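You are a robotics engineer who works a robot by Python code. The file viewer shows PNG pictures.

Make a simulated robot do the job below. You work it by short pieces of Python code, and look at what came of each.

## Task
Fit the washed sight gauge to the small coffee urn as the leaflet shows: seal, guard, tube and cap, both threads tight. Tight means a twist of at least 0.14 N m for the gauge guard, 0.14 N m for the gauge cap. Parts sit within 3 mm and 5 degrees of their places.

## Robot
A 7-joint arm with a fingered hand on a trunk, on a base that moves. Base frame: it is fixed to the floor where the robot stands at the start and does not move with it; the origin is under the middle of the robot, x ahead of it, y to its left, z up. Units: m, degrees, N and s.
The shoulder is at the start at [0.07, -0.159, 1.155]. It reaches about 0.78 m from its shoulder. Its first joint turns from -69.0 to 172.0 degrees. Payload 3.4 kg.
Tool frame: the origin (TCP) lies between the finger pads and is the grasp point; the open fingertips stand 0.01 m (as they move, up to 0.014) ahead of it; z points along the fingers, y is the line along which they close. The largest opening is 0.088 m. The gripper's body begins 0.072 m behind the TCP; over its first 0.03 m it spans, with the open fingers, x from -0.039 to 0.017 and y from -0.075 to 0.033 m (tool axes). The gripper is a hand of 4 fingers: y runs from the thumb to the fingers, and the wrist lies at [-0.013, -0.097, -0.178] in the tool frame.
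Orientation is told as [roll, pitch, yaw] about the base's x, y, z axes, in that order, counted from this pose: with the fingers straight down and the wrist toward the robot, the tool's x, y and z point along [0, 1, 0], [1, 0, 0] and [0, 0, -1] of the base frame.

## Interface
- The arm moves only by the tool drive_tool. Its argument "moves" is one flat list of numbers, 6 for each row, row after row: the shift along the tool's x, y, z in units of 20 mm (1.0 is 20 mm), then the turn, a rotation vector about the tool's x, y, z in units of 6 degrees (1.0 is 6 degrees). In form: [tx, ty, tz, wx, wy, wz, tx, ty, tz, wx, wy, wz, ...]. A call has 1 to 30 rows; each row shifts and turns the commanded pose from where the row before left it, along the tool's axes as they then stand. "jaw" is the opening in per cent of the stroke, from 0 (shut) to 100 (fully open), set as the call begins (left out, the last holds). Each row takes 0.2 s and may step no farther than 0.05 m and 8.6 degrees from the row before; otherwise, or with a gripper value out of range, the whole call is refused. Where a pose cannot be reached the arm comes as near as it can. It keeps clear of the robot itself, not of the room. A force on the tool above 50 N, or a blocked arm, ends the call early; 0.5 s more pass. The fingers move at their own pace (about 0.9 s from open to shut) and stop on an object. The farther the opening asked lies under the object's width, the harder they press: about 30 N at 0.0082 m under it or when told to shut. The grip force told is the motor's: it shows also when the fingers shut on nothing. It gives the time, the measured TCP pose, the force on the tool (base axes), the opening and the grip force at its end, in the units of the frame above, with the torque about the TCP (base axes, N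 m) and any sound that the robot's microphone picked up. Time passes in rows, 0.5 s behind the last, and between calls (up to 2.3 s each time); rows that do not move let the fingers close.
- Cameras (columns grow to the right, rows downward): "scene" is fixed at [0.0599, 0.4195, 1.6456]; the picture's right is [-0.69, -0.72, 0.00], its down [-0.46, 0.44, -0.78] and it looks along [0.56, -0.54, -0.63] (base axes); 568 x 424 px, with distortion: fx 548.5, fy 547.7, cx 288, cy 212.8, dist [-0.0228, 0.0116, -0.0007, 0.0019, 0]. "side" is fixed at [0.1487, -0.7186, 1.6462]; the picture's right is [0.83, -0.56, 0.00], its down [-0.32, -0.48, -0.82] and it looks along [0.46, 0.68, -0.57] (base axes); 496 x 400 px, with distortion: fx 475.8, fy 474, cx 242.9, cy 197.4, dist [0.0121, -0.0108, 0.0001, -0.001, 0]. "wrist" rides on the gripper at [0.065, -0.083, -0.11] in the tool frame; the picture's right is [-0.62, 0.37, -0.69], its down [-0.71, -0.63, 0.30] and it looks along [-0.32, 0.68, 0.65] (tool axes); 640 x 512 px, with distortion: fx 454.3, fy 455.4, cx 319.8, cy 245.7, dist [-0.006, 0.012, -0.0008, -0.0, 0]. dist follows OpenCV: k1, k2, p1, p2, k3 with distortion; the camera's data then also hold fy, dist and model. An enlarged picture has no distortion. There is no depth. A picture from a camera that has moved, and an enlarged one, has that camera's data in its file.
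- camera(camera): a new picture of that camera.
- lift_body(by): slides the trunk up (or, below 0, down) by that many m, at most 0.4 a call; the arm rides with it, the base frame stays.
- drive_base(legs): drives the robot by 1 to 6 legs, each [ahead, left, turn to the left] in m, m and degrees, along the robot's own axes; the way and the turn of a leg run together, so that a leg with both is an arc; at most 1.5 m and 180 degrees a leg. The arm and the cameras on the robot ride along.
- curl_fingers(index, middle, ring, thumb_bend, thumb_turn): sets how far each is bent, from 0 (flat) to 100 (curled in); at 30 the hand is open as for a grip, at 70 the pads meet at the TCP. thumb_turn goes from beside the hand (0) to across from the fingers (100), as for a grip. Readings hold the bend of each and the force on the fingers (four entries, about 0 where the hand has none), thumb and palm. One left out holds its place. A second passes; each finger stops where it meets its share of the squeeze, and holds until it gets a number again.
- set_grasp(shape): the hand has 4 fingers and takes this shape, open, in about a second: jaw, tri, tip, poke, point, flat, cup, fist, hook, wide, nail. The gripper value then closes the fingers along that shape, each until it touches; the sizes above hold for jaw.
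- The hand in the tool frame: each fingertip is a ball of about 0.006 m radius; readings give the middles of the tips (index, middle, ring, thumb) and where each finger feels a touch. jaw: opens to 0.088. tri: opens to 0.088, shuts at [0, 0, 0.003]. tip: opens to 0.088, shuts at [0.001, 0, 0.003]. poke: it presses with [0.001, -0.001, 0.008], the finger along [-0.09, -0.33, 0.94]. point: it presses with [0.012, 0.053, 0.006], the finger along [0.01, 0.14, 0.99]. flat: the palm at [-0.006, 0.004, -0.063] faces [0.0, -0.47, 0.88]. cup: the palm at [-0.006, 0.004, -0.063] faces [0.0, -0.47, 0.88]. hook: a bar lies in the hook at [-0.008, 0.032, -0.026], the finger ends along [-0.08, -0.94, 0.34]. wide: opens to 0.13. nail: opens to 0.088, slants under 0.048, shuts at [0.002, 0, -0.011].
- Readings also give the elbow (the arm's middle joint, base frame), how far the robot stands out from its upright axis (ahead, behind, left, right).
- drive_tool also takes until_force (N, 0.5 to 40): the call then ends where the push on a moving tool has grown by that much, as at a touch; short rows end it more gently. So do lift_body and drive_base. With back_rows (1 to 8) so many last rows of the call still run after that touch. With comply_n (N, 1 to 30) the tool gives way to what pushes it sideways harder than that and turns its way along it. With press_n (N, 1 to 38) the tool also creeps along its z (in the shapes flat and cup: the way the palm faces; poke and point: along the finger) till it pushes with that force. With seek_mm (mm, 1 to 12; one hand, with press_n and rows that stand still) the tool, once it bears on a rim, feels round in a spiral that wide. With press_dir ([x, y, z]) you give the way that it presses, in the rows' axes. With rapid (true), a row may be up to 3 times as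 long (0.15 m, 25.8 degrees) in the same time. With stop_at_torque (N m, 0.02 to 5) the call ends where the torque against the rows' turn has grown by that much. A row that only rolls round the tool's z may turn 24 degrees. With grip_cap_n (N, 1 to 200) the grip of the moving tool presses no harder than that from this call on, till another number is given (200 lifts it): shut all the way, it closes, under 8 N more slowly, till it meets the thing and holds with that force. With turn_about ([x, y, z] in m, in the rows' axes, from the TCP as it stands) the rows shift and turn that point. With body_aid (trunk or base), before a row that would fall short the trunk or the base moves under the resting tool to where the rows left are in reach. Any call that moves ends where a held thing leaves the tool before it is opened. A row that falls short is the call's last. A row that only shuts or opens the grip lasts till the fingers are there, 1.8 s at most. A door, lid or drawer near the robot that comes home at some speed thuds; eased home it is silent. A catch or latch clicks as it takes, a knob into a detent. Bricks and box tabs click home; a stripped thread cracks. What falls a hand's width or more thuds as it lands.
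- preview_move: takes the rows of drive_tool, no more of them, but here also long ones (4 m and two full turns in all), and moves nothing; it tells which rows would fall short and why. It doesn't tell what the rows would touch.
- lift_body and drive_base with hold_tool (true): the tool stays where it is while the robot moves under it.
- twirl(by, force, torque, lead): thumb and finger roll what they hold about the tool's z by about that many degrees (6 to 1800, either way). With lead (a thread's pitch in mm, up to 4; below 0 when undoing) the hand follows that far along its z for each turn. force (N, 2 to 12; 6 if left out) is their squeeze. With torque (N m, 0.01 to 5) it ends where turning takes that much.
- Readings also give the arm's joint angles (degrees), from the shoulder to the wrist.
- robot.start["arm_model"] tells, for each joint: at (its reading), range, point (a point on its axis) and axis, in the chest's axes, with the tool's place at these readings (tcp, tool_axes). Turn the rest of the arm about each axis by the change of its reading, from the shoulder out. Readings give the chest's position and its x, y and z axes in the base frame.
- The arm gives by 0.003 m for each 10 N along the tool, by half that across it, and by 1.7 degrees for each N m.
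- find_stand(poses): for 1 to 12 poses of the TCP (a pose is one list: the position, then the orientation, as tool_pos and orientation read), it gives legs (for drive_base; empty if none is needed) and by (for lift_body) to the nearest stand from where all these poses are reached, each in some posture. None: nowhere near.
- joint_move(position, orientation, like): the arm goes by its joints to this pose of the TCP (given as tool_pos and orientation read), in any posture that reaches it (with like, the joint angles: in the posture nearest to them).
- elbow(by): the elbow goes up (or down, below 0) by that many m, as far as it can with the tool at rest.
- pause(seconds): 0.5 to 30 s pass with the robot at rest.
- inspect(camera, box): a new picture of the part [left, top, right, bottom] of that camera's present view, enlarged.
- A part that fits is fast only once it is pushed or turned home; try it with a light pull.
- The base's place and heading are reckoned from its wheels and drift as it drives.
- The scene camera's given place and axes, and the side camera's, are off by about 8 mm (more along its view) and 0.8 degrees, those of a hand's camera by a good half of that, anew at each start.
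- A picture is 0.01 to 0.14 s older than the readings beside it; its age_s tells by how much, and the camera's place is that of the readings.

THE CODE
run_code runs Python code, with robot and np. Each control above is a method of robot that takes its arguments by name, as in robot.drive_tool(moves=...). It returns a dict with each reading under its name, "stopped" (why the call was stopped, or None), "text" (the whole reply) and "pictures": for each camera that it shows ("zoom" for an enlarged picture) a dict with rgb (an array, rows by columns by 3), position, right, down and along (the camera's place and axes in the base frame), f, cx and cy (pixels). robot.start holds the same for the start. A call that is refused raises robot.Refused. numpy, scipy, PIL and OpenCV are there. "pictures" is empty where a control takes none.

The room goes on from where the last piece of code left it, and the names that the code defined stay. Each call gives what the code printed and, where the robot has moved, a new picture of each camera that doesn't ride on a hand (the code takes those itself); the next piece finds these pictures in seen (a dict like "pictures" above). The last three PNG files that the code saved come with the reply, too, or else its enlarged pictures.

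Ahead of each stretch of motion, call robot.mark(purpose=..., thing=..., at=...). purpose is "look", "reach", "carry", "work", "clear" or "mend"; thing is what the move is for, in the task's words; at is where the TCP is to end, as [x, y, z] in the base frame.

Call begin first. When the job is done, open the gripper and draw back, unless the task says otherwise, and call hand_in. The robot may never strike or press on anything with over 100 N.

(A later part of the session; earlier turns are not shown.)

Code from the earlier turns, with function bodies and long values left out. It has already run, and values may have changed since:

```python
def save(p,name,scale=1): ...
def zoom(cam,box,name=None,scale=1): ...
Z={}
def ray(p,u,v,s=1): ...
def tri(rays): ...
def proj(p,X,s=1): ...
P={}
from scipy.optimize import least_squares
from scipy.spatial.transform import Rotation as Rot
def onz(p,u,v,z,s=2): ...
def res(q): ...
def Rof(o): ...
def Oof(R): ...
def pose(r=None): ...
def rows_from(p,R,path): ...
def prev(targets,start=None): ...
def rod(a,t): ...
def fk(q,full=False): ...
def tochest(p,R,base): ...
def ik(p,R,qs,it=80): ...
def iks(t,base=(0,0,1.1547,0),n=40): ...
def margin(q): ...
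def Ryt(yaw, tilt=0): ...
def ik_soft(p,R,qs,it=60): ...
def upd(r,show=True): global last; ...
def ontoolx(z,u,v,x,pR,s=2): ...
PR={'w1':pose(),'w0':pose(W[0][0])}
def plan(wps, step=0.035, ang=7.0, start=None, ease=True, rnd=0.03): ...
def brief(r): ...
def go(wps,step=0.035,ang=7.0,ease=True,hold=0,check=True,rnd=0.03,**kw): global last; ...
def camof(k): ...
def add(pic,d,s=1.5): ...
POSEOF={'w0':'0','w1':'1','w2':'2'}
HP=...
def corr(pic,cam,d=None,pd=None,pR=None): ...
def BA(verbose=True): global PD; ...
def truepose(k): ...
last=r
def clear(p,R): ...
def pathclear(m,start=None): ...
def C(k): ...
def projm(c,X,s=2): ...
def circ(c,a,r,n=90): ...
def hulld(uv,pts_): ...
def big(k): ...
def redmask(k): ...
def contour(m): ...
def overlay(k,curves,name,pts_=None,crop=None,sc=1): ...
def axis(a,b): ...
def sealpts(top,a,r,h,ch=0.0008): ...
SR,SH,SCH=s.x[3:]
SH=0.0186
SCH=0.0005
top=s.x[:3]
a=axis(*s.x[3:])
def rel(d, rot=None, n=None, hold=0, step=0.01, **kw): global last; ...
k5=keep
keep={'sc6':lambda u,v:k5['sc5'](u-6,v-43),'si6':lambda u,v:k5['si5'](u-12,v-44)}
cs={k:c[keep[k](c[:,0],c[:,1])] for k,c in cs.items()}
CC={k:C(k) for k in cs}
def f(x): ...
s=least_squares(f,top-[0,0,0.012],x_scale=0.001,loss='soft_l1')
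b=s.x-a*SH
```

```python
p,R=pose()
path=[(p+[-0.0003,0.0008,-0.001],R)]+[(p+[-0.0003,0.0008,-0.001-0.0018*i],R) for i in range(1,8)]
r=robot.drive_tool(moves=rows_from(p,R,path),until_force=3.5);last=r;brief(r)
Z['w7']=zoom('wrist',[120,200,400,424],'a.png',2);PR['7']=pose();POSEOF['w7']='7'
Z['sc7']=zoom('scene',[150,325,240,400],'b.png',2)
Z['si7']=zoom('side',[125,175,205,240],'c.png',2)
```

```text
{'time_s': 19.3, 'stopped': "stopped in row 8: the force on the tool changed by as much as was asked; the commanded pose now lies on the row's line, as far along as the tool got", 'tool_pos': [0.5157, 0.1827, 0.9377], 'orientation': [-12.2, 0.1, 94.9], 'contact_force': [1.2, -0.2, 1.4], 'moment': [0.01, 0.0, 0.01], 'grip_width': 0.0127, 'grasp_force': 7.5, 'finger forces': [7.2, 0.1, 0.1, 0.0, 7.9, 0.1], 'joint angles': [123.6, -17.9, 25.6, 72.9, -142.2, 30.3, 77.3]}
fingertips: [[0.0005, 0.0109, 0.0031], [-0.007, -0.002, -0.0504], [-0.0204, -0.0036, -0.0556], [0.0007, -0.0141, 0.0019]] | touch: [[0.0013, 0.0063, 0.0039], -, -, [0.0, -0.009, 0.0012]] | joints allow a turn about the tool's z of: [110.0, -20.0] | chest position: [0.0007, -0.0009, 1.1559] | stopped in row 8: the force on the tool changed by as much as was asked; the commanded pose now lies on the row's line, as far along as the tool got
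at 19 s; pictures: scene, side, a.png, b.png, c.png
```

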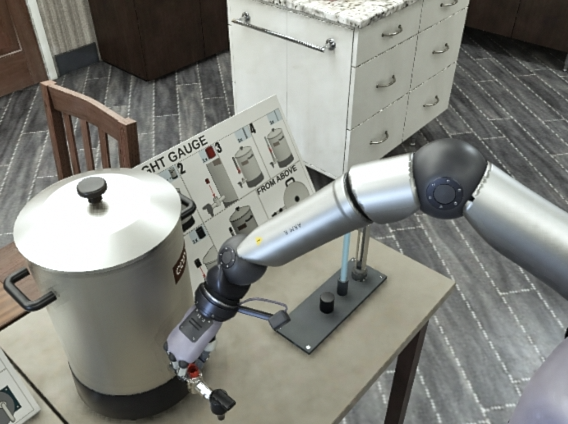

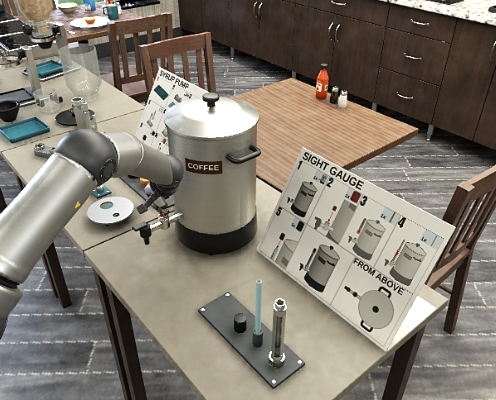

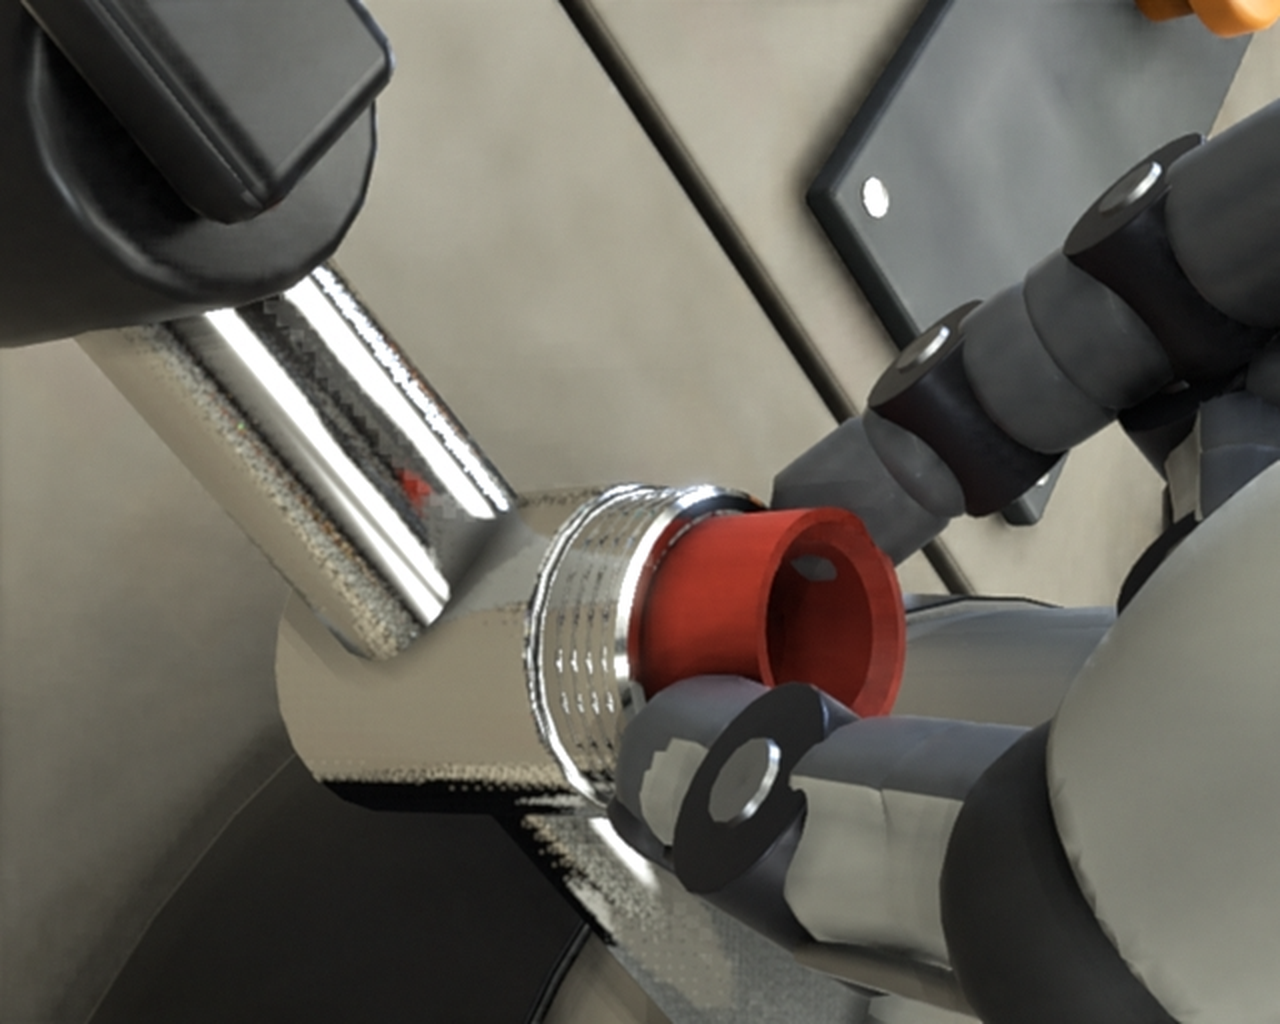

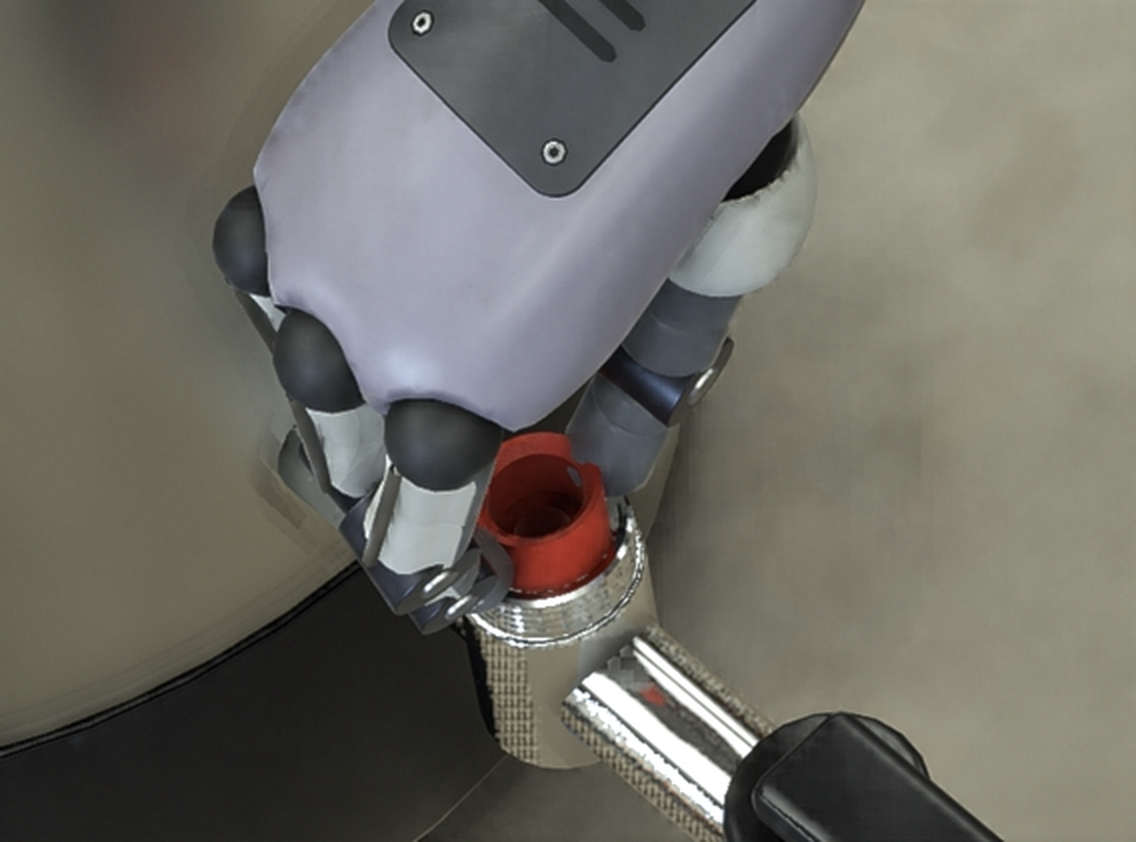

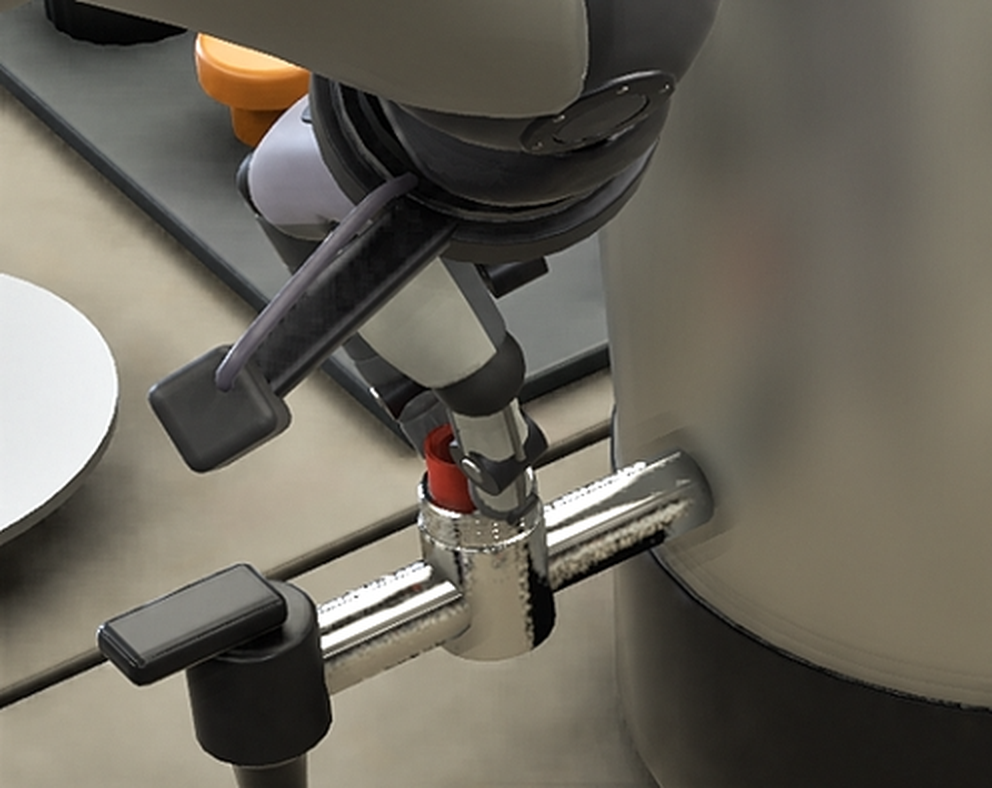

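```python
robot.mark(purpose='work',thing='seal',at=[0.5157,0.1827,0.936])
r=rel([0,0,-0.003],n=3,hold=2,until_force=5)
Z['w8']=zoom('wrist',[120,200,400,424],'a.png',2);PR['8']=pose();POSEOF['w8']='8'
Z['sc8']=zoom('scene',[150,325,240,400],'b.png',2)
for k in ['sc7','sc8']:
    c=contour(redmask(k));print(k,c[:,1].min(),c[:,0].max())
```

```text
{'time_s': 20.4, 'stopped': None, 'tool_pos': [0.5165, 0.1832, 0.9374], 'orientation': [-12.3, 0.1, 94.9], 'contact_force': [-0.9, -0.3, 5.8], 'moment': [-0.01, -0.01, -0.02], 'grip_width': 0.0127, 'grasp_force': 8.4, 'finger forces': [8.0, 0.0, 0.0, 0.1, 8.0, 0.0], 'joint angles': [123.3, -17.9, 25.5, 72.7, -142.1, 30.3, 77.0]}
mean force: [0.1, -0.12, 4.74] | fingertips: [[0.0005, 0.0109, 0.0031], [-0.007, -0.002, -0.0504], [-0.0204, -0.0036, -0.0556], [0.0007, -0.0141, 0.0019]] | touch: [[0.0014, 0.007, 0.004], -, -, [-0.0002, -0.0097, 0.0017]] | joints allow a turn about the tool's z of: [110.0, -20.0] | chest position: [0.0007, -0.0002, 1.1561]
sc7 430.0 616.0
sc8 430.0 614.0
at 20 s; pictures: scene, side, a.png, b.png
```

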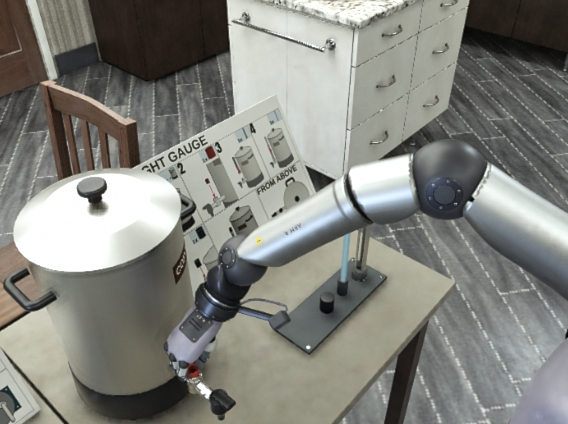

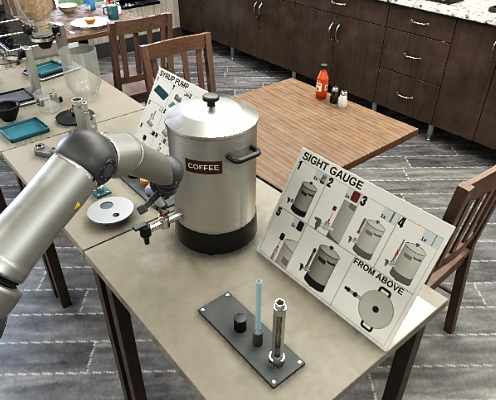

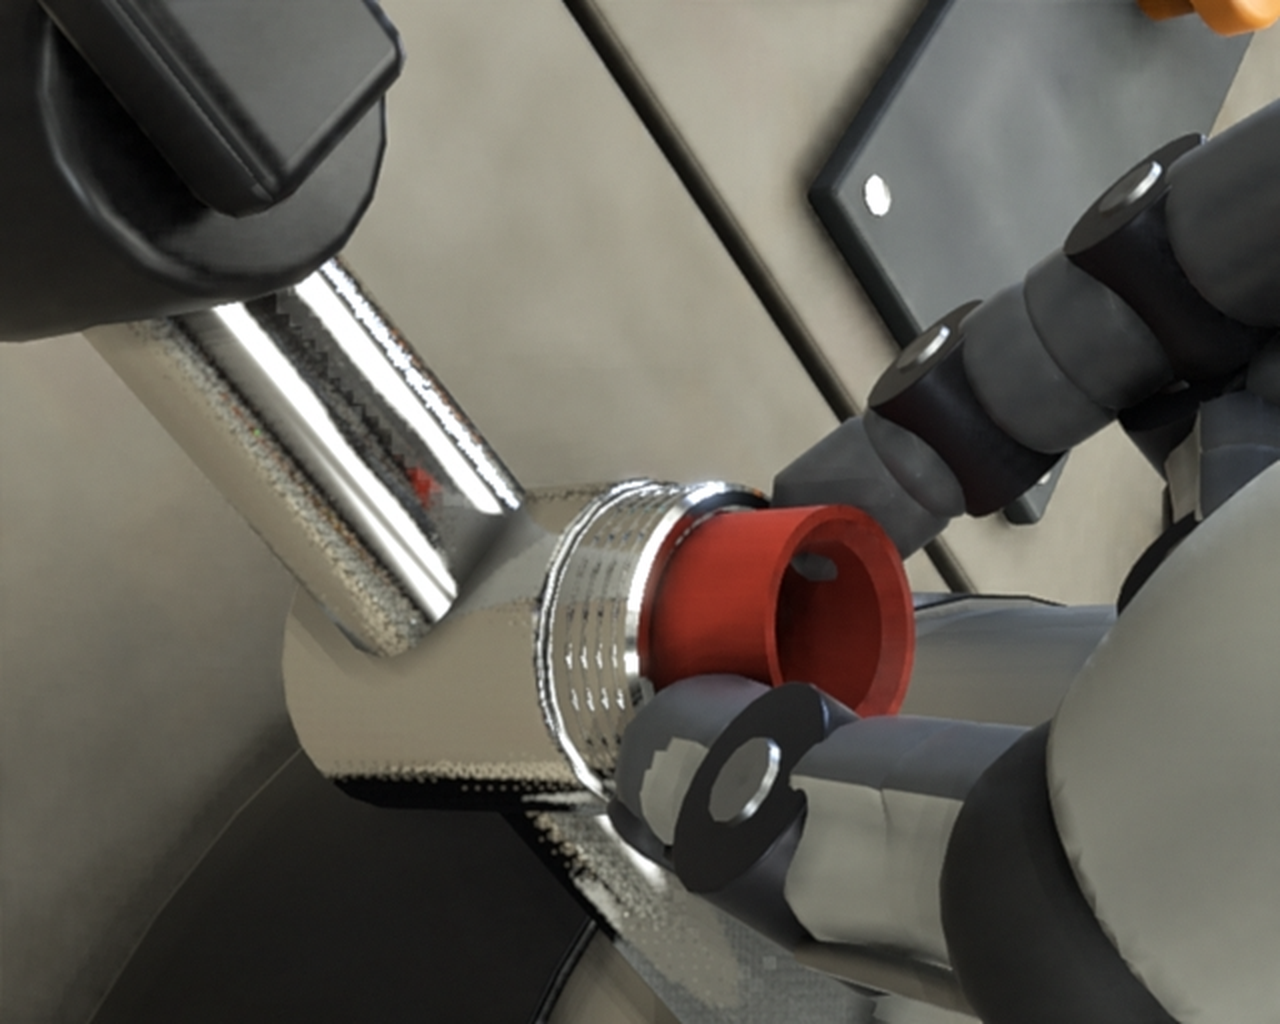

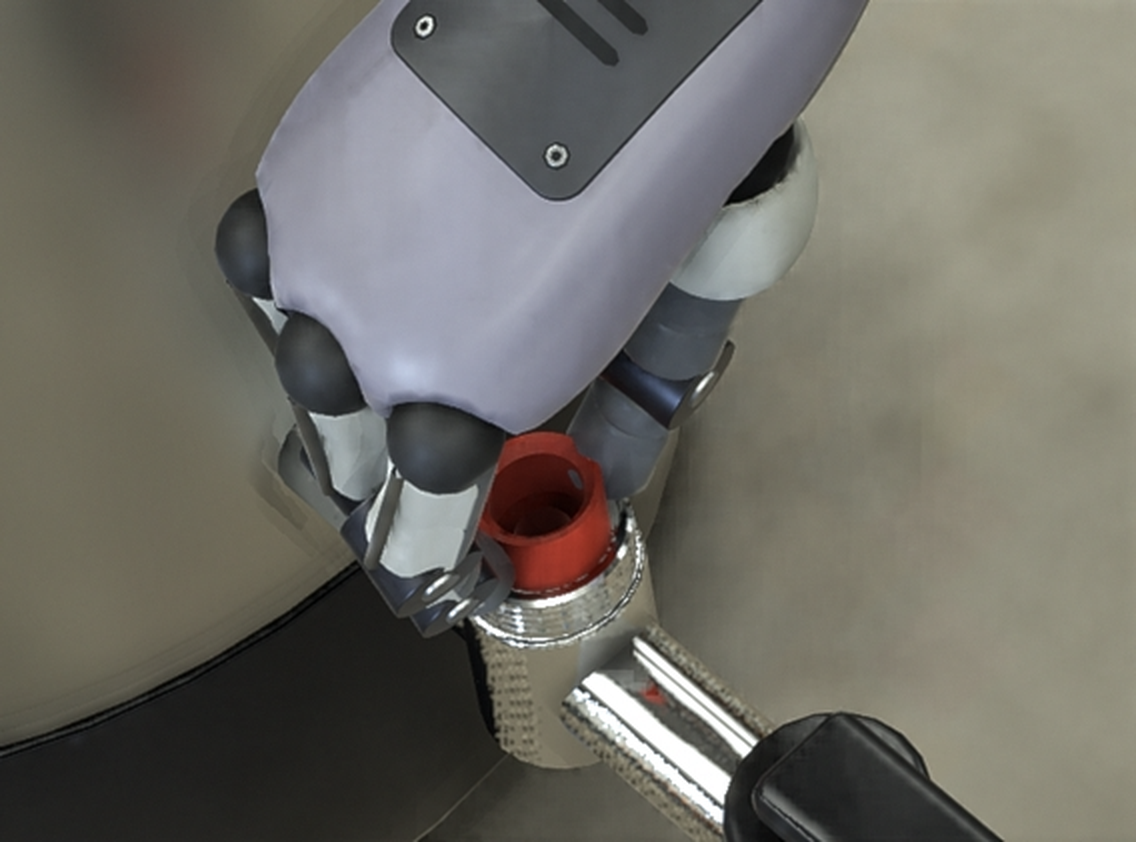

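```python
g=P['guard'];ez=np.array([0,0,1.])
prof=[(0,0.0095),(0,0.0070),(0.010,0.0095),(0.010,0.012),(0.026,0.012),(0.150,0.012),(0.161,0.016),(0.177,0.016)]
def gcur(top,a,prof=prof): return [(circ(top-a*h,a,r_),(0,255,0)) for h,r_ in prof]
overlay('w0',gcur(g,ez),'a.png',None,(340,100,900,800),2)
overlay('scene_t2',gcur(g,ez),'b.png',None,(400,40,760,720),2)
overlay('side_t',gcur(g,ez),'c.png',None,(480,160,760,640),2)
```

```text
at 20 s; pictures: a.png, b.png, c.png
```

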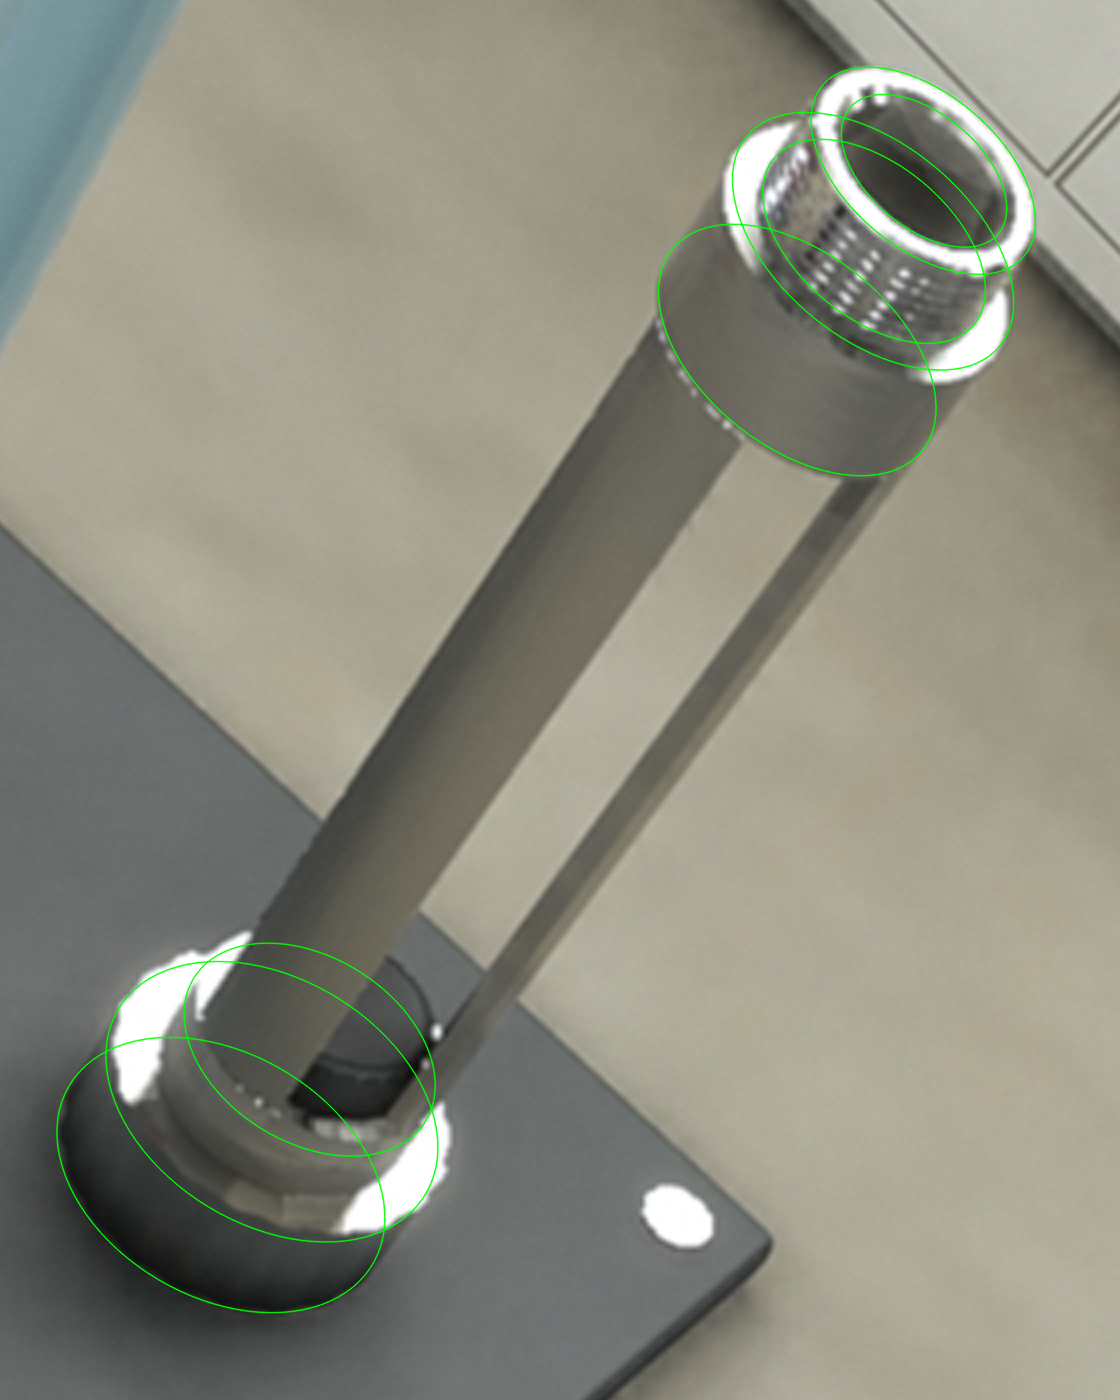

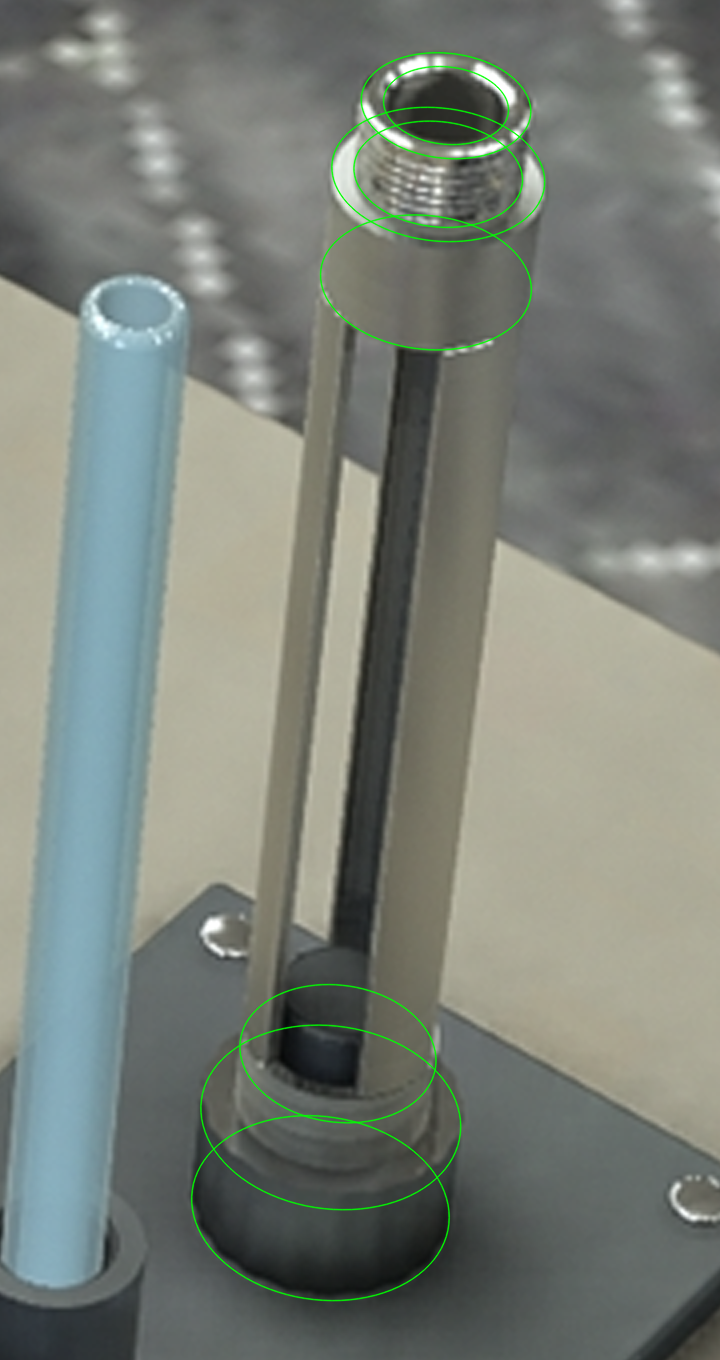

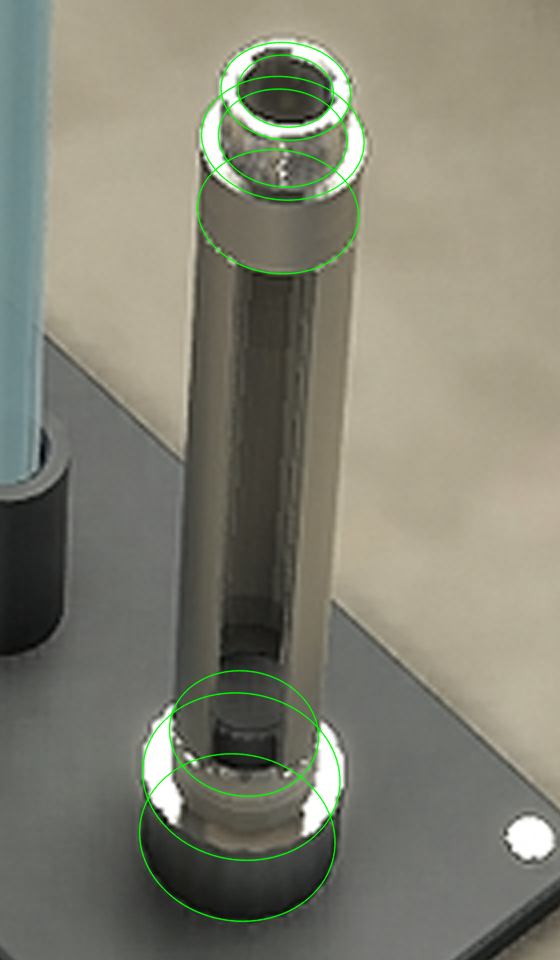

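```python
p,R=pose()
robot.mark(purpose='clear',thing='seal',at=(p+[0,0,0.04]).tolist())
m=rows_from(p,R,[(p+[0,0,0.0012],R),(p+[0,0,0.0012],R),(p+[0,0,0.004],R),(p+[0,0,0.016],R),(p+[-0.002,-0.002,0.035],R)])
r=robot.drive_tool(moves=m,jaw=48);last=r;brief(r)
Z['w9']=zoom('wrist',[60,200,340,424],'a.png',2);PR['9']=pose();POSEOF['w9']='9'
Rg=Ryt(30,0)
wps=[([0.50,0.08,1.05],Ryt(75,6)),([0.535,-0.20,1.06],Rg),([P['guard'][0],P['guard'][1],1.045],Rg),([P['guard'][0],P['guard'][1],1.005],Rg)]
m=plan(wps);print(len(m)//6,pathclear(m),robot.preview_move(moves=m)['text'])
```

```text
{'time_s': 22.1, 'stopped': None, 'tool_pos': [0.514, 0.1809, 0.9686], 'orientation': [-12.2, 0.1, 94.9], 'contact_force': [0.2, 0.4, -0.9], 'moment': [0.03, 0.02, -0.04], 'grip_width': 0.0424, 'grasp_force': 0.1, 'finger forces': [0.0, 0.0, 0.0, 0.0, 0.1, 0.1], 'joint angles': [128.8, -17.8, 25.3, 74.7, -140.9, 33.2, 78.7]}
fingertips: [[0.0004, 0.027, 0.0043], [-0.0069, -0.0025, -0.041], [-0.0211, -0.0061, -0.0466], [-0.0004, -0.0274, 0.0019]] | joints allow a turn about the tool's z of: [70.0, -20.0] | chest position: [0.0007, -0.0004, 1.1554]
16 {'urn': 0.021, 'handle': 0.082, 'tube': 0.037, 'guard': 0.013} every row is in reach
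fingertips at the last pose, as now bent (base frame): [[0.571, -0.238, 1.001], [0.549, -0.259, 1.045], [0.553, -0.273, 1.052], [0.524, -0.266, 1.003]]
at 22 s; pictures: scene, side, a.png
```

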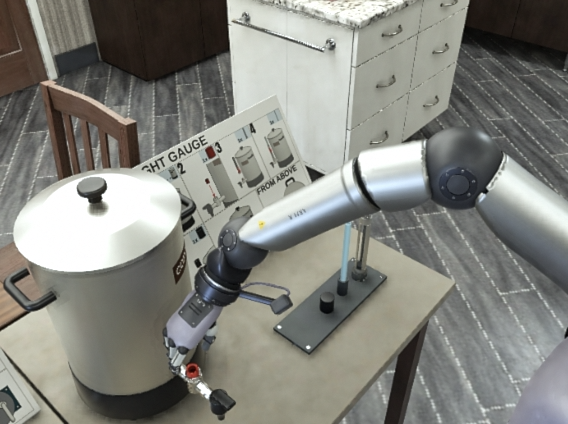

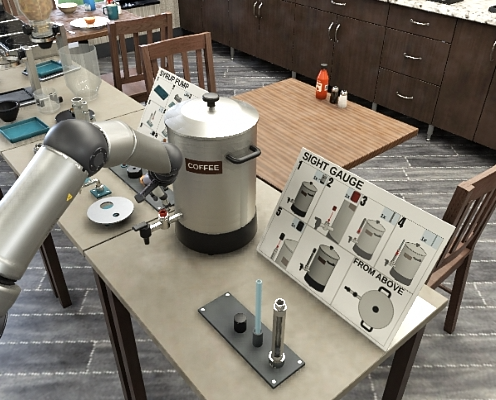

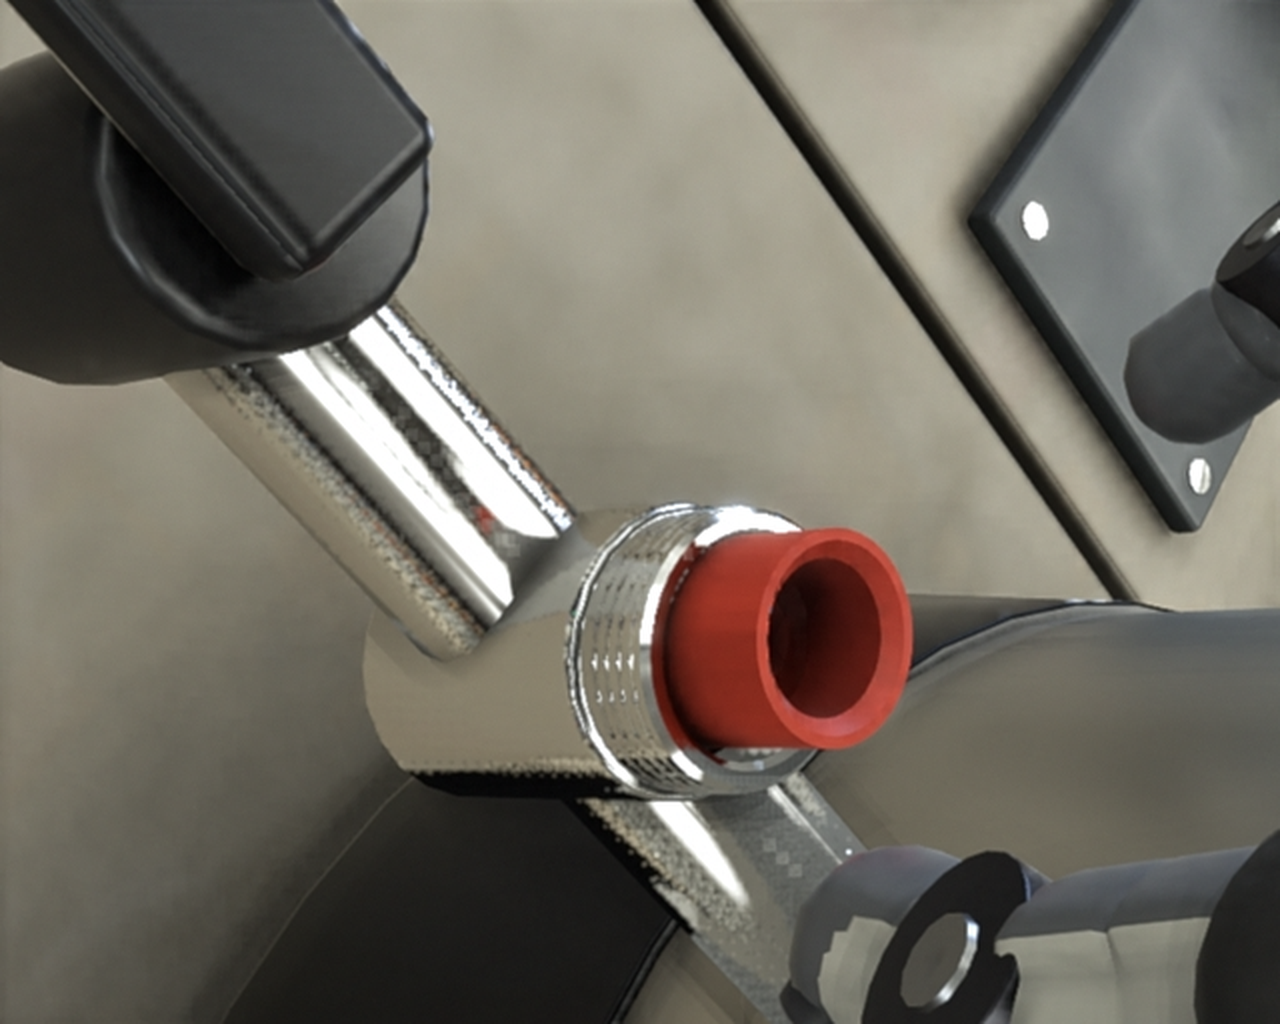

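```python
robot.mark(purpose='reach',thing='gauge guard',at=[P['guard'][0],P['guard'][1],0.971])
r=go(wps)
Z['w10']=zoom('wrist',[120,180,420,420],'a.png',2);PR['10']=pose();POSEOF['w10']='10'
Z['sc10']=zoom('scene',[325,170,410,240],'b.png',2)
Z['si10']=zoom('side',[240,255,325,330],'c.png',2)
p,R=pose()
for t in last['fingertips']: print([proj(C(k),p+R@np.array(t),2)[0] for k in ['w10','sc10','si10']])
print([proj(C(k),P['guard'],2)[0] for k in ['w10','sc10','si10']],proj(C('w10'),P['tube'],2)[0])
```

```text
{'time_s': 26.5, 'stopped': None, 'tool_pos': [0.5485, -0.2517, 1.0038], 'orientation': [0.0, -0.4, 30.4], 'contact_force': [0.5, -0.1, 0.0], 'moment': [-0.03, -0.01, 0.01], 'grip_width': 0.0424, 'grasp_force': 0.1, 'finger forces': [0.0, 0.0, 0.0, 0.0, 0.1, 0.0], 'joint angles': [145.6, 17.8, -12.5, 95.0, -134.6, 31.1, 91.5]}
fingertips: [[0.0004, 0.027, 0.0043], [-0.0069, -0.0025, -0.041], [-0.0204, -0.0059, -0.0455], [-0.0004, -0.0274, 0.0019]] | joints allow a turn about the tool's z of: [50.0, -100.0] | chest position: [0.0007, -0.0006, 1.1559]
[array([852.9896, 432.7748]), array([383.7362, 386.5745]), array([535.4434, 331.5443])]
[array([1230.0117,  640.956 ]), array([606.5266, 159.0917]), array([525.2963, 271.6763])]
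[array([1386.7781,  801.5152]), array([646.005 ,  89.4064]), array([594.619 , 290.9577])]
[array([600.9237, 954.2623]), array([730.8854, 432.9503]), array([423.9073, 534.2249])]
[array([608.3071, 704.1315]), array([556.336 , 492.7389]), array([470.6865, 498.4174])] [375.7039  28.6006]
at 27 s; pictures: scene, side, a.png, b.png, c.png
```

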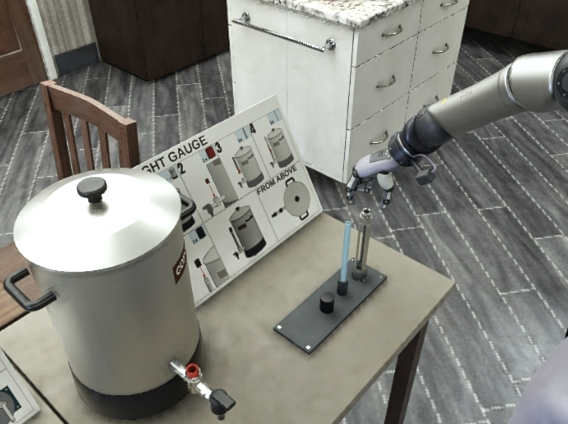

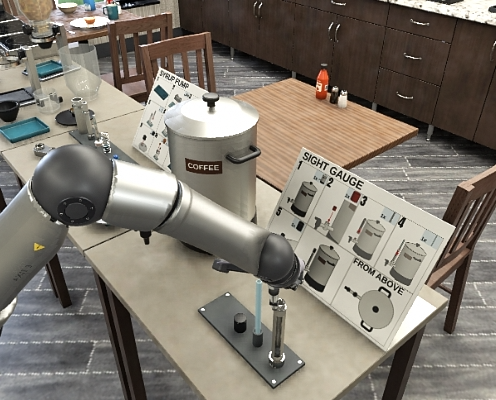

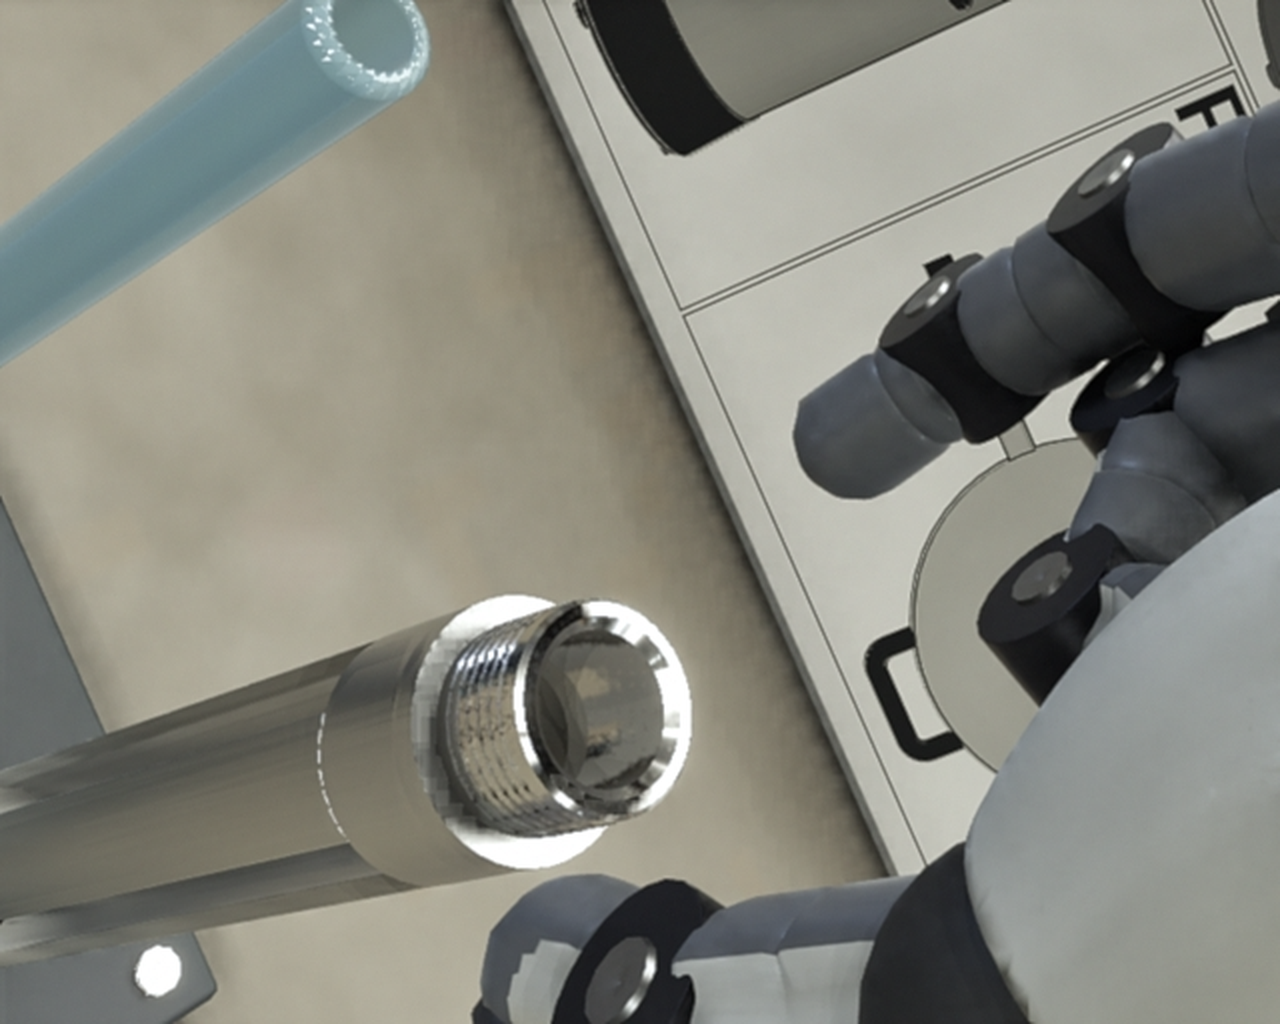

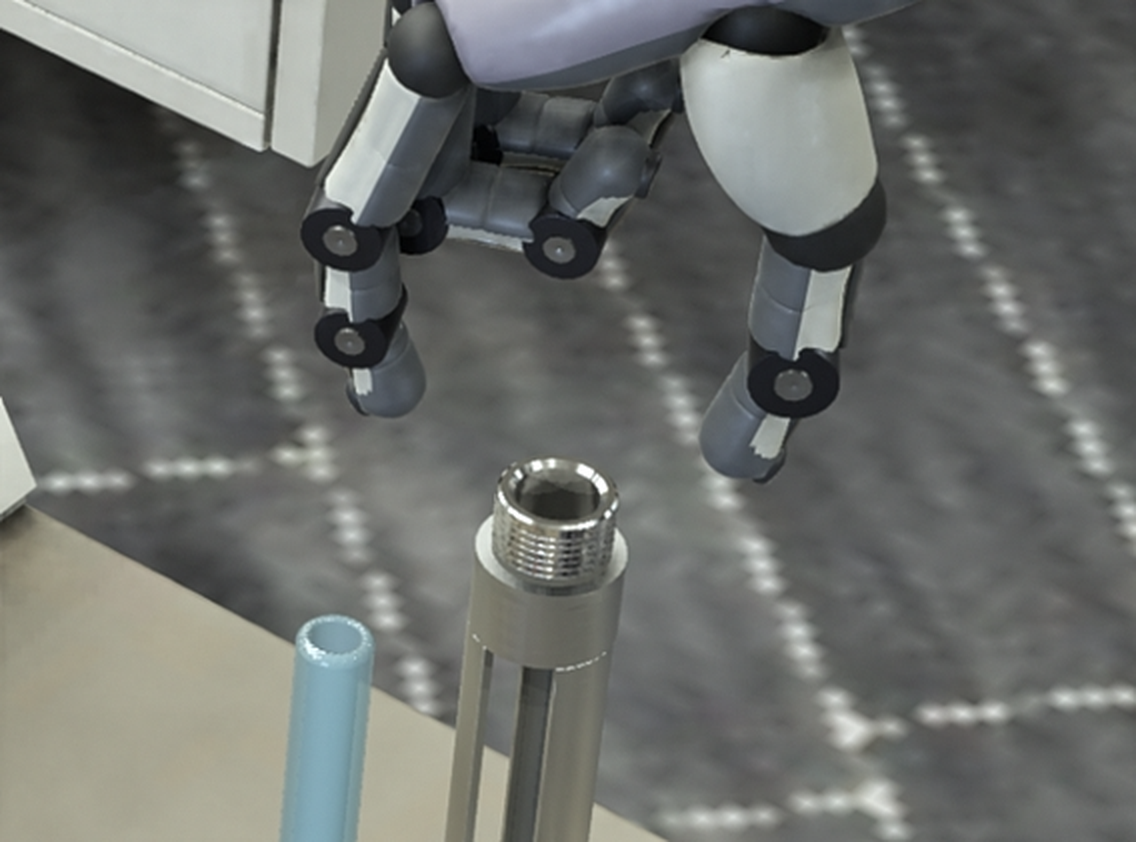

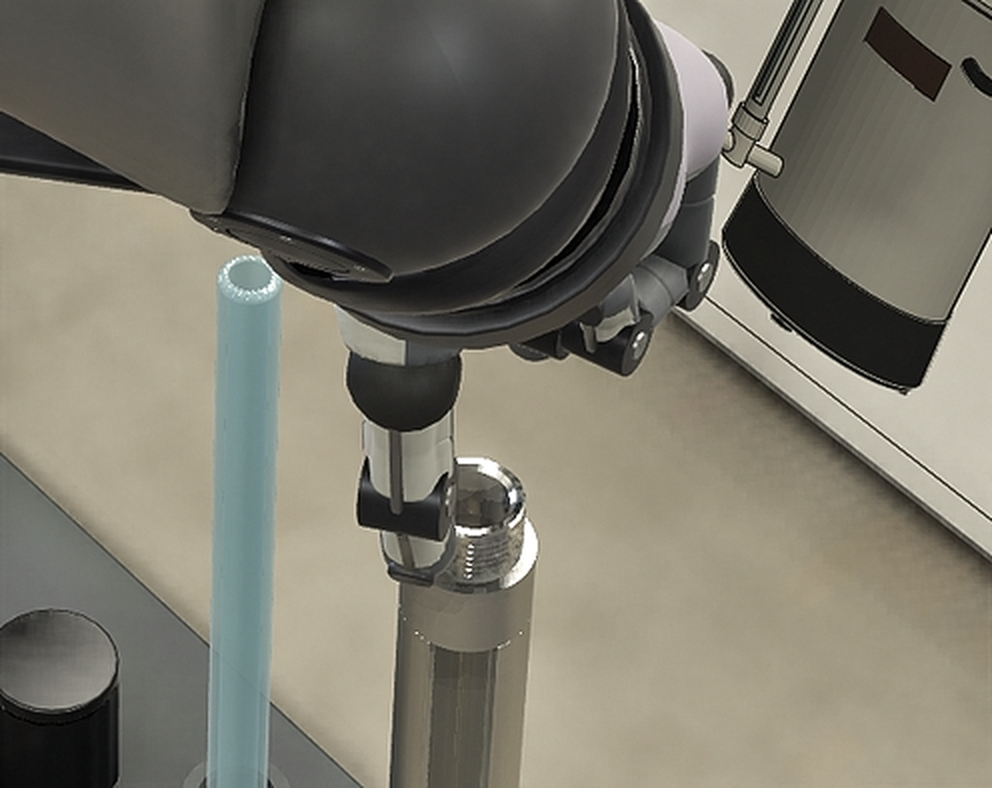

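```python
HP['i10']=('10',[0.0002,0.027,0.004],0.001);HP['t10']=('10',[0.0,-0.0274,0.0024],0.001)
add('w10',{'guard':(603,708),'tube':(372,28),'s3':(158,970)},2.5);add('w10',{'i10':(856,437)},6)
add('sc10',{'guard':(557,494),'tube':(335,638)});add('sc10',{'i10':(391,385),'t10':(733,441)},3);add('si10',{'tube':(248,277)});add('si10',{'t10':(417,545)},5)
X=BA()
p,R=truepose('10');gt=R.T@(P['guard']-[0,0,0.017]-p);print('grip point in tool',gt,'tilt',np.degrees(R.T@np.array([0,0,-1.]))[:2])
print('mid DIP',ontoolx(C('sc10'),560,248,-0.001,(p,R)))
```

```text
cost 32.02477365637801 77
scene [ 4.8  0.5 10.2] [-0.08 -0.23 -0.1 ]
side [ 0.8 -5.1 -2.6] [-0.2   0.06  0.04]
wrist [ 1.  -2.9 -3.8] [ 0.14  0.23 -0.38]
pose 0 [0.09 0.21 0.21] [-0.02 -0.08  0.05]
pose 1 [-0.3  -0.39 -0.24] [ 0.03  0.11 -0.02]
pose 10 [ 0.2  -0.01  0.08] [ 0.02 -0.09  0.01]
pose 2 [-0.9  -1.03  0.02] [-0.06 -0.06 -0.03]
pose 3 [ 0.07  0.88 -0.52] [-0.    0.04  0.07]
pose 5 [0.83 0.45 0.4 ] [ 0.04 -0.08  0.  ]
pose 6 [0. 0. 0.] [ 0.  0. -0.]
pose 7 [0. 0. 0.] [-0.  0. -0.]
pose 8 [ 0. -0. -0.] [-0.  0.  0.]
pose 9 [-0.  0.  0.] [0. 0. 0.]
cap [ 0.533  -0.1386  0.8418] [0.6 0.6 0.7]
guard [ 0.5469 -0.2522  0.9846] [0.7 0.7 0.7]
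holder [ 0.5413 -0.1925  0.8473] [0.7 0.7 0.8]
i1 [0.0007 0.0484 0.0019] [0.7 0.7 0.7]
i10 [0.0003 0.0262 0.0038] [0.6 0.6 0.7]
i2 [0.0004 0.0233 0.004 ] [0.5 0.6 0.7]
i3 [-0.0016  0.0238  0.0032] [0.5 0.6 0.7]
s1 [ 0.5629 -0.0394  0.8092] [0.7 0.6 0.8]
s2 [ 0.4912 -0.0463  0.809 ] [0.6 0.6 0.8]
s3 [ 0.5859 -0.2798  0.8086] [0.9 0.8 1. ]
s4 [ 0.5142 -0.2867  0.8091] [0.9 0.8 1. ]
seal [ 0.5374 -0.0746  0.8263] [0.6 0.6 0.7]
seal5 [0.5136 0.1802 0.9622] [0.8 0.8 0.9]
sock [0.5156 0.1807 0.9299] [0.8 0.8 1. ]
t1 [ 0.0005 -0.0496  0.002 ] [0.7 0.7 0.7]
t10 [ 0.0001 -0.028   0.003 ] [0.6 0.6 0.7]
t2 [ 0.0009 -0.0239  0.0035] [0.5 0.5 0.7]
t3 [-0.0005 -0.0234  0.0033] [0.6 0.6 0.7]
tube [ 0.5413 -0.1924  0.9929] [0.6 0.6 0.6]
[('si1', 't1', array([-0.8, -4.2])), ('w2', 't2', array([-4.5,  1.5])), ('si2', 't2', array([ 2.3, -3.5])), ('w3', 'i3', array([-9.1,  0.7])), ('si5', 'seal5', array([-0.2, -4.5])), ('si10', 't10', array([ 2.6, -4.6]))]
grip point in tool [ 0.0006 -0.0021  0.0362] tilt [ 0.028  -0.4854]
mid DIP [-0.001   0.0024 -0.0272]
at 27 s; pictures: none, as the robot has not moved
```

```python
d=np.array([0.0004,-0.0012,0.0330]);m=[]
for fr in [0.3,0.35,0.25,0.1]: m+=list(d*fr/0.02)+[0.4*fr/6,0,0]
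m[1]+=0.0001/0.02
r=robot.drive_tool(moves=[float(x) for x in m]);last=r;brief(r)
Z['w11']=zoom('wrist',[120,180,420,420],'a.png',2);PR['11']=pose();POSEOF['w11']='11'
Z['sc11']=zoom('scene',[325,170,410,240],'b.png',2)
print([proj(C(k),P['guard'],2)[0] for k in ['w11']],proj(C('w11'),P['tube'],2)[0],proj(C('w11'),P['s3'],2)[0])
```

```text
{'time_s': 27.7, 'stopped': None, 'tool_pos': [0.5468, -0.2519, 0.9724], 'orientation': [0.0, 0.2, 30.3], 'contact_force': [-0.8, -0.2, -0.4], 'moment': [-0.02, -0.02, -0.03], 'grip_width': 0.0424, 'grasp_force': 0.1, 'finger forces': [0.0, 0.1, 0.0, 0.1, 0.1, 0.0], 'joint angles': [142.1, 20.6, -10.0, 95.5, -134.0, 27.0, 88.2]}
fingertips: [[0.0004, 0.027, 0.0043], [-0.0069, -0.0025, -0.041], [-0.0204, -0.0059, -0.0455], [-0.0004, -0.0274, 0.0019]] | joints allow a turn about the tool's z of: [50.0, -100.0] | chest position: [0.0018, -0.0023, 1.1557]
[array([866.3815, 653.3198])] [ 614.0001 -129.3691] [264.9036 952.391 ]
at 28 s; pictures: scene, side, a.png, b.png
```

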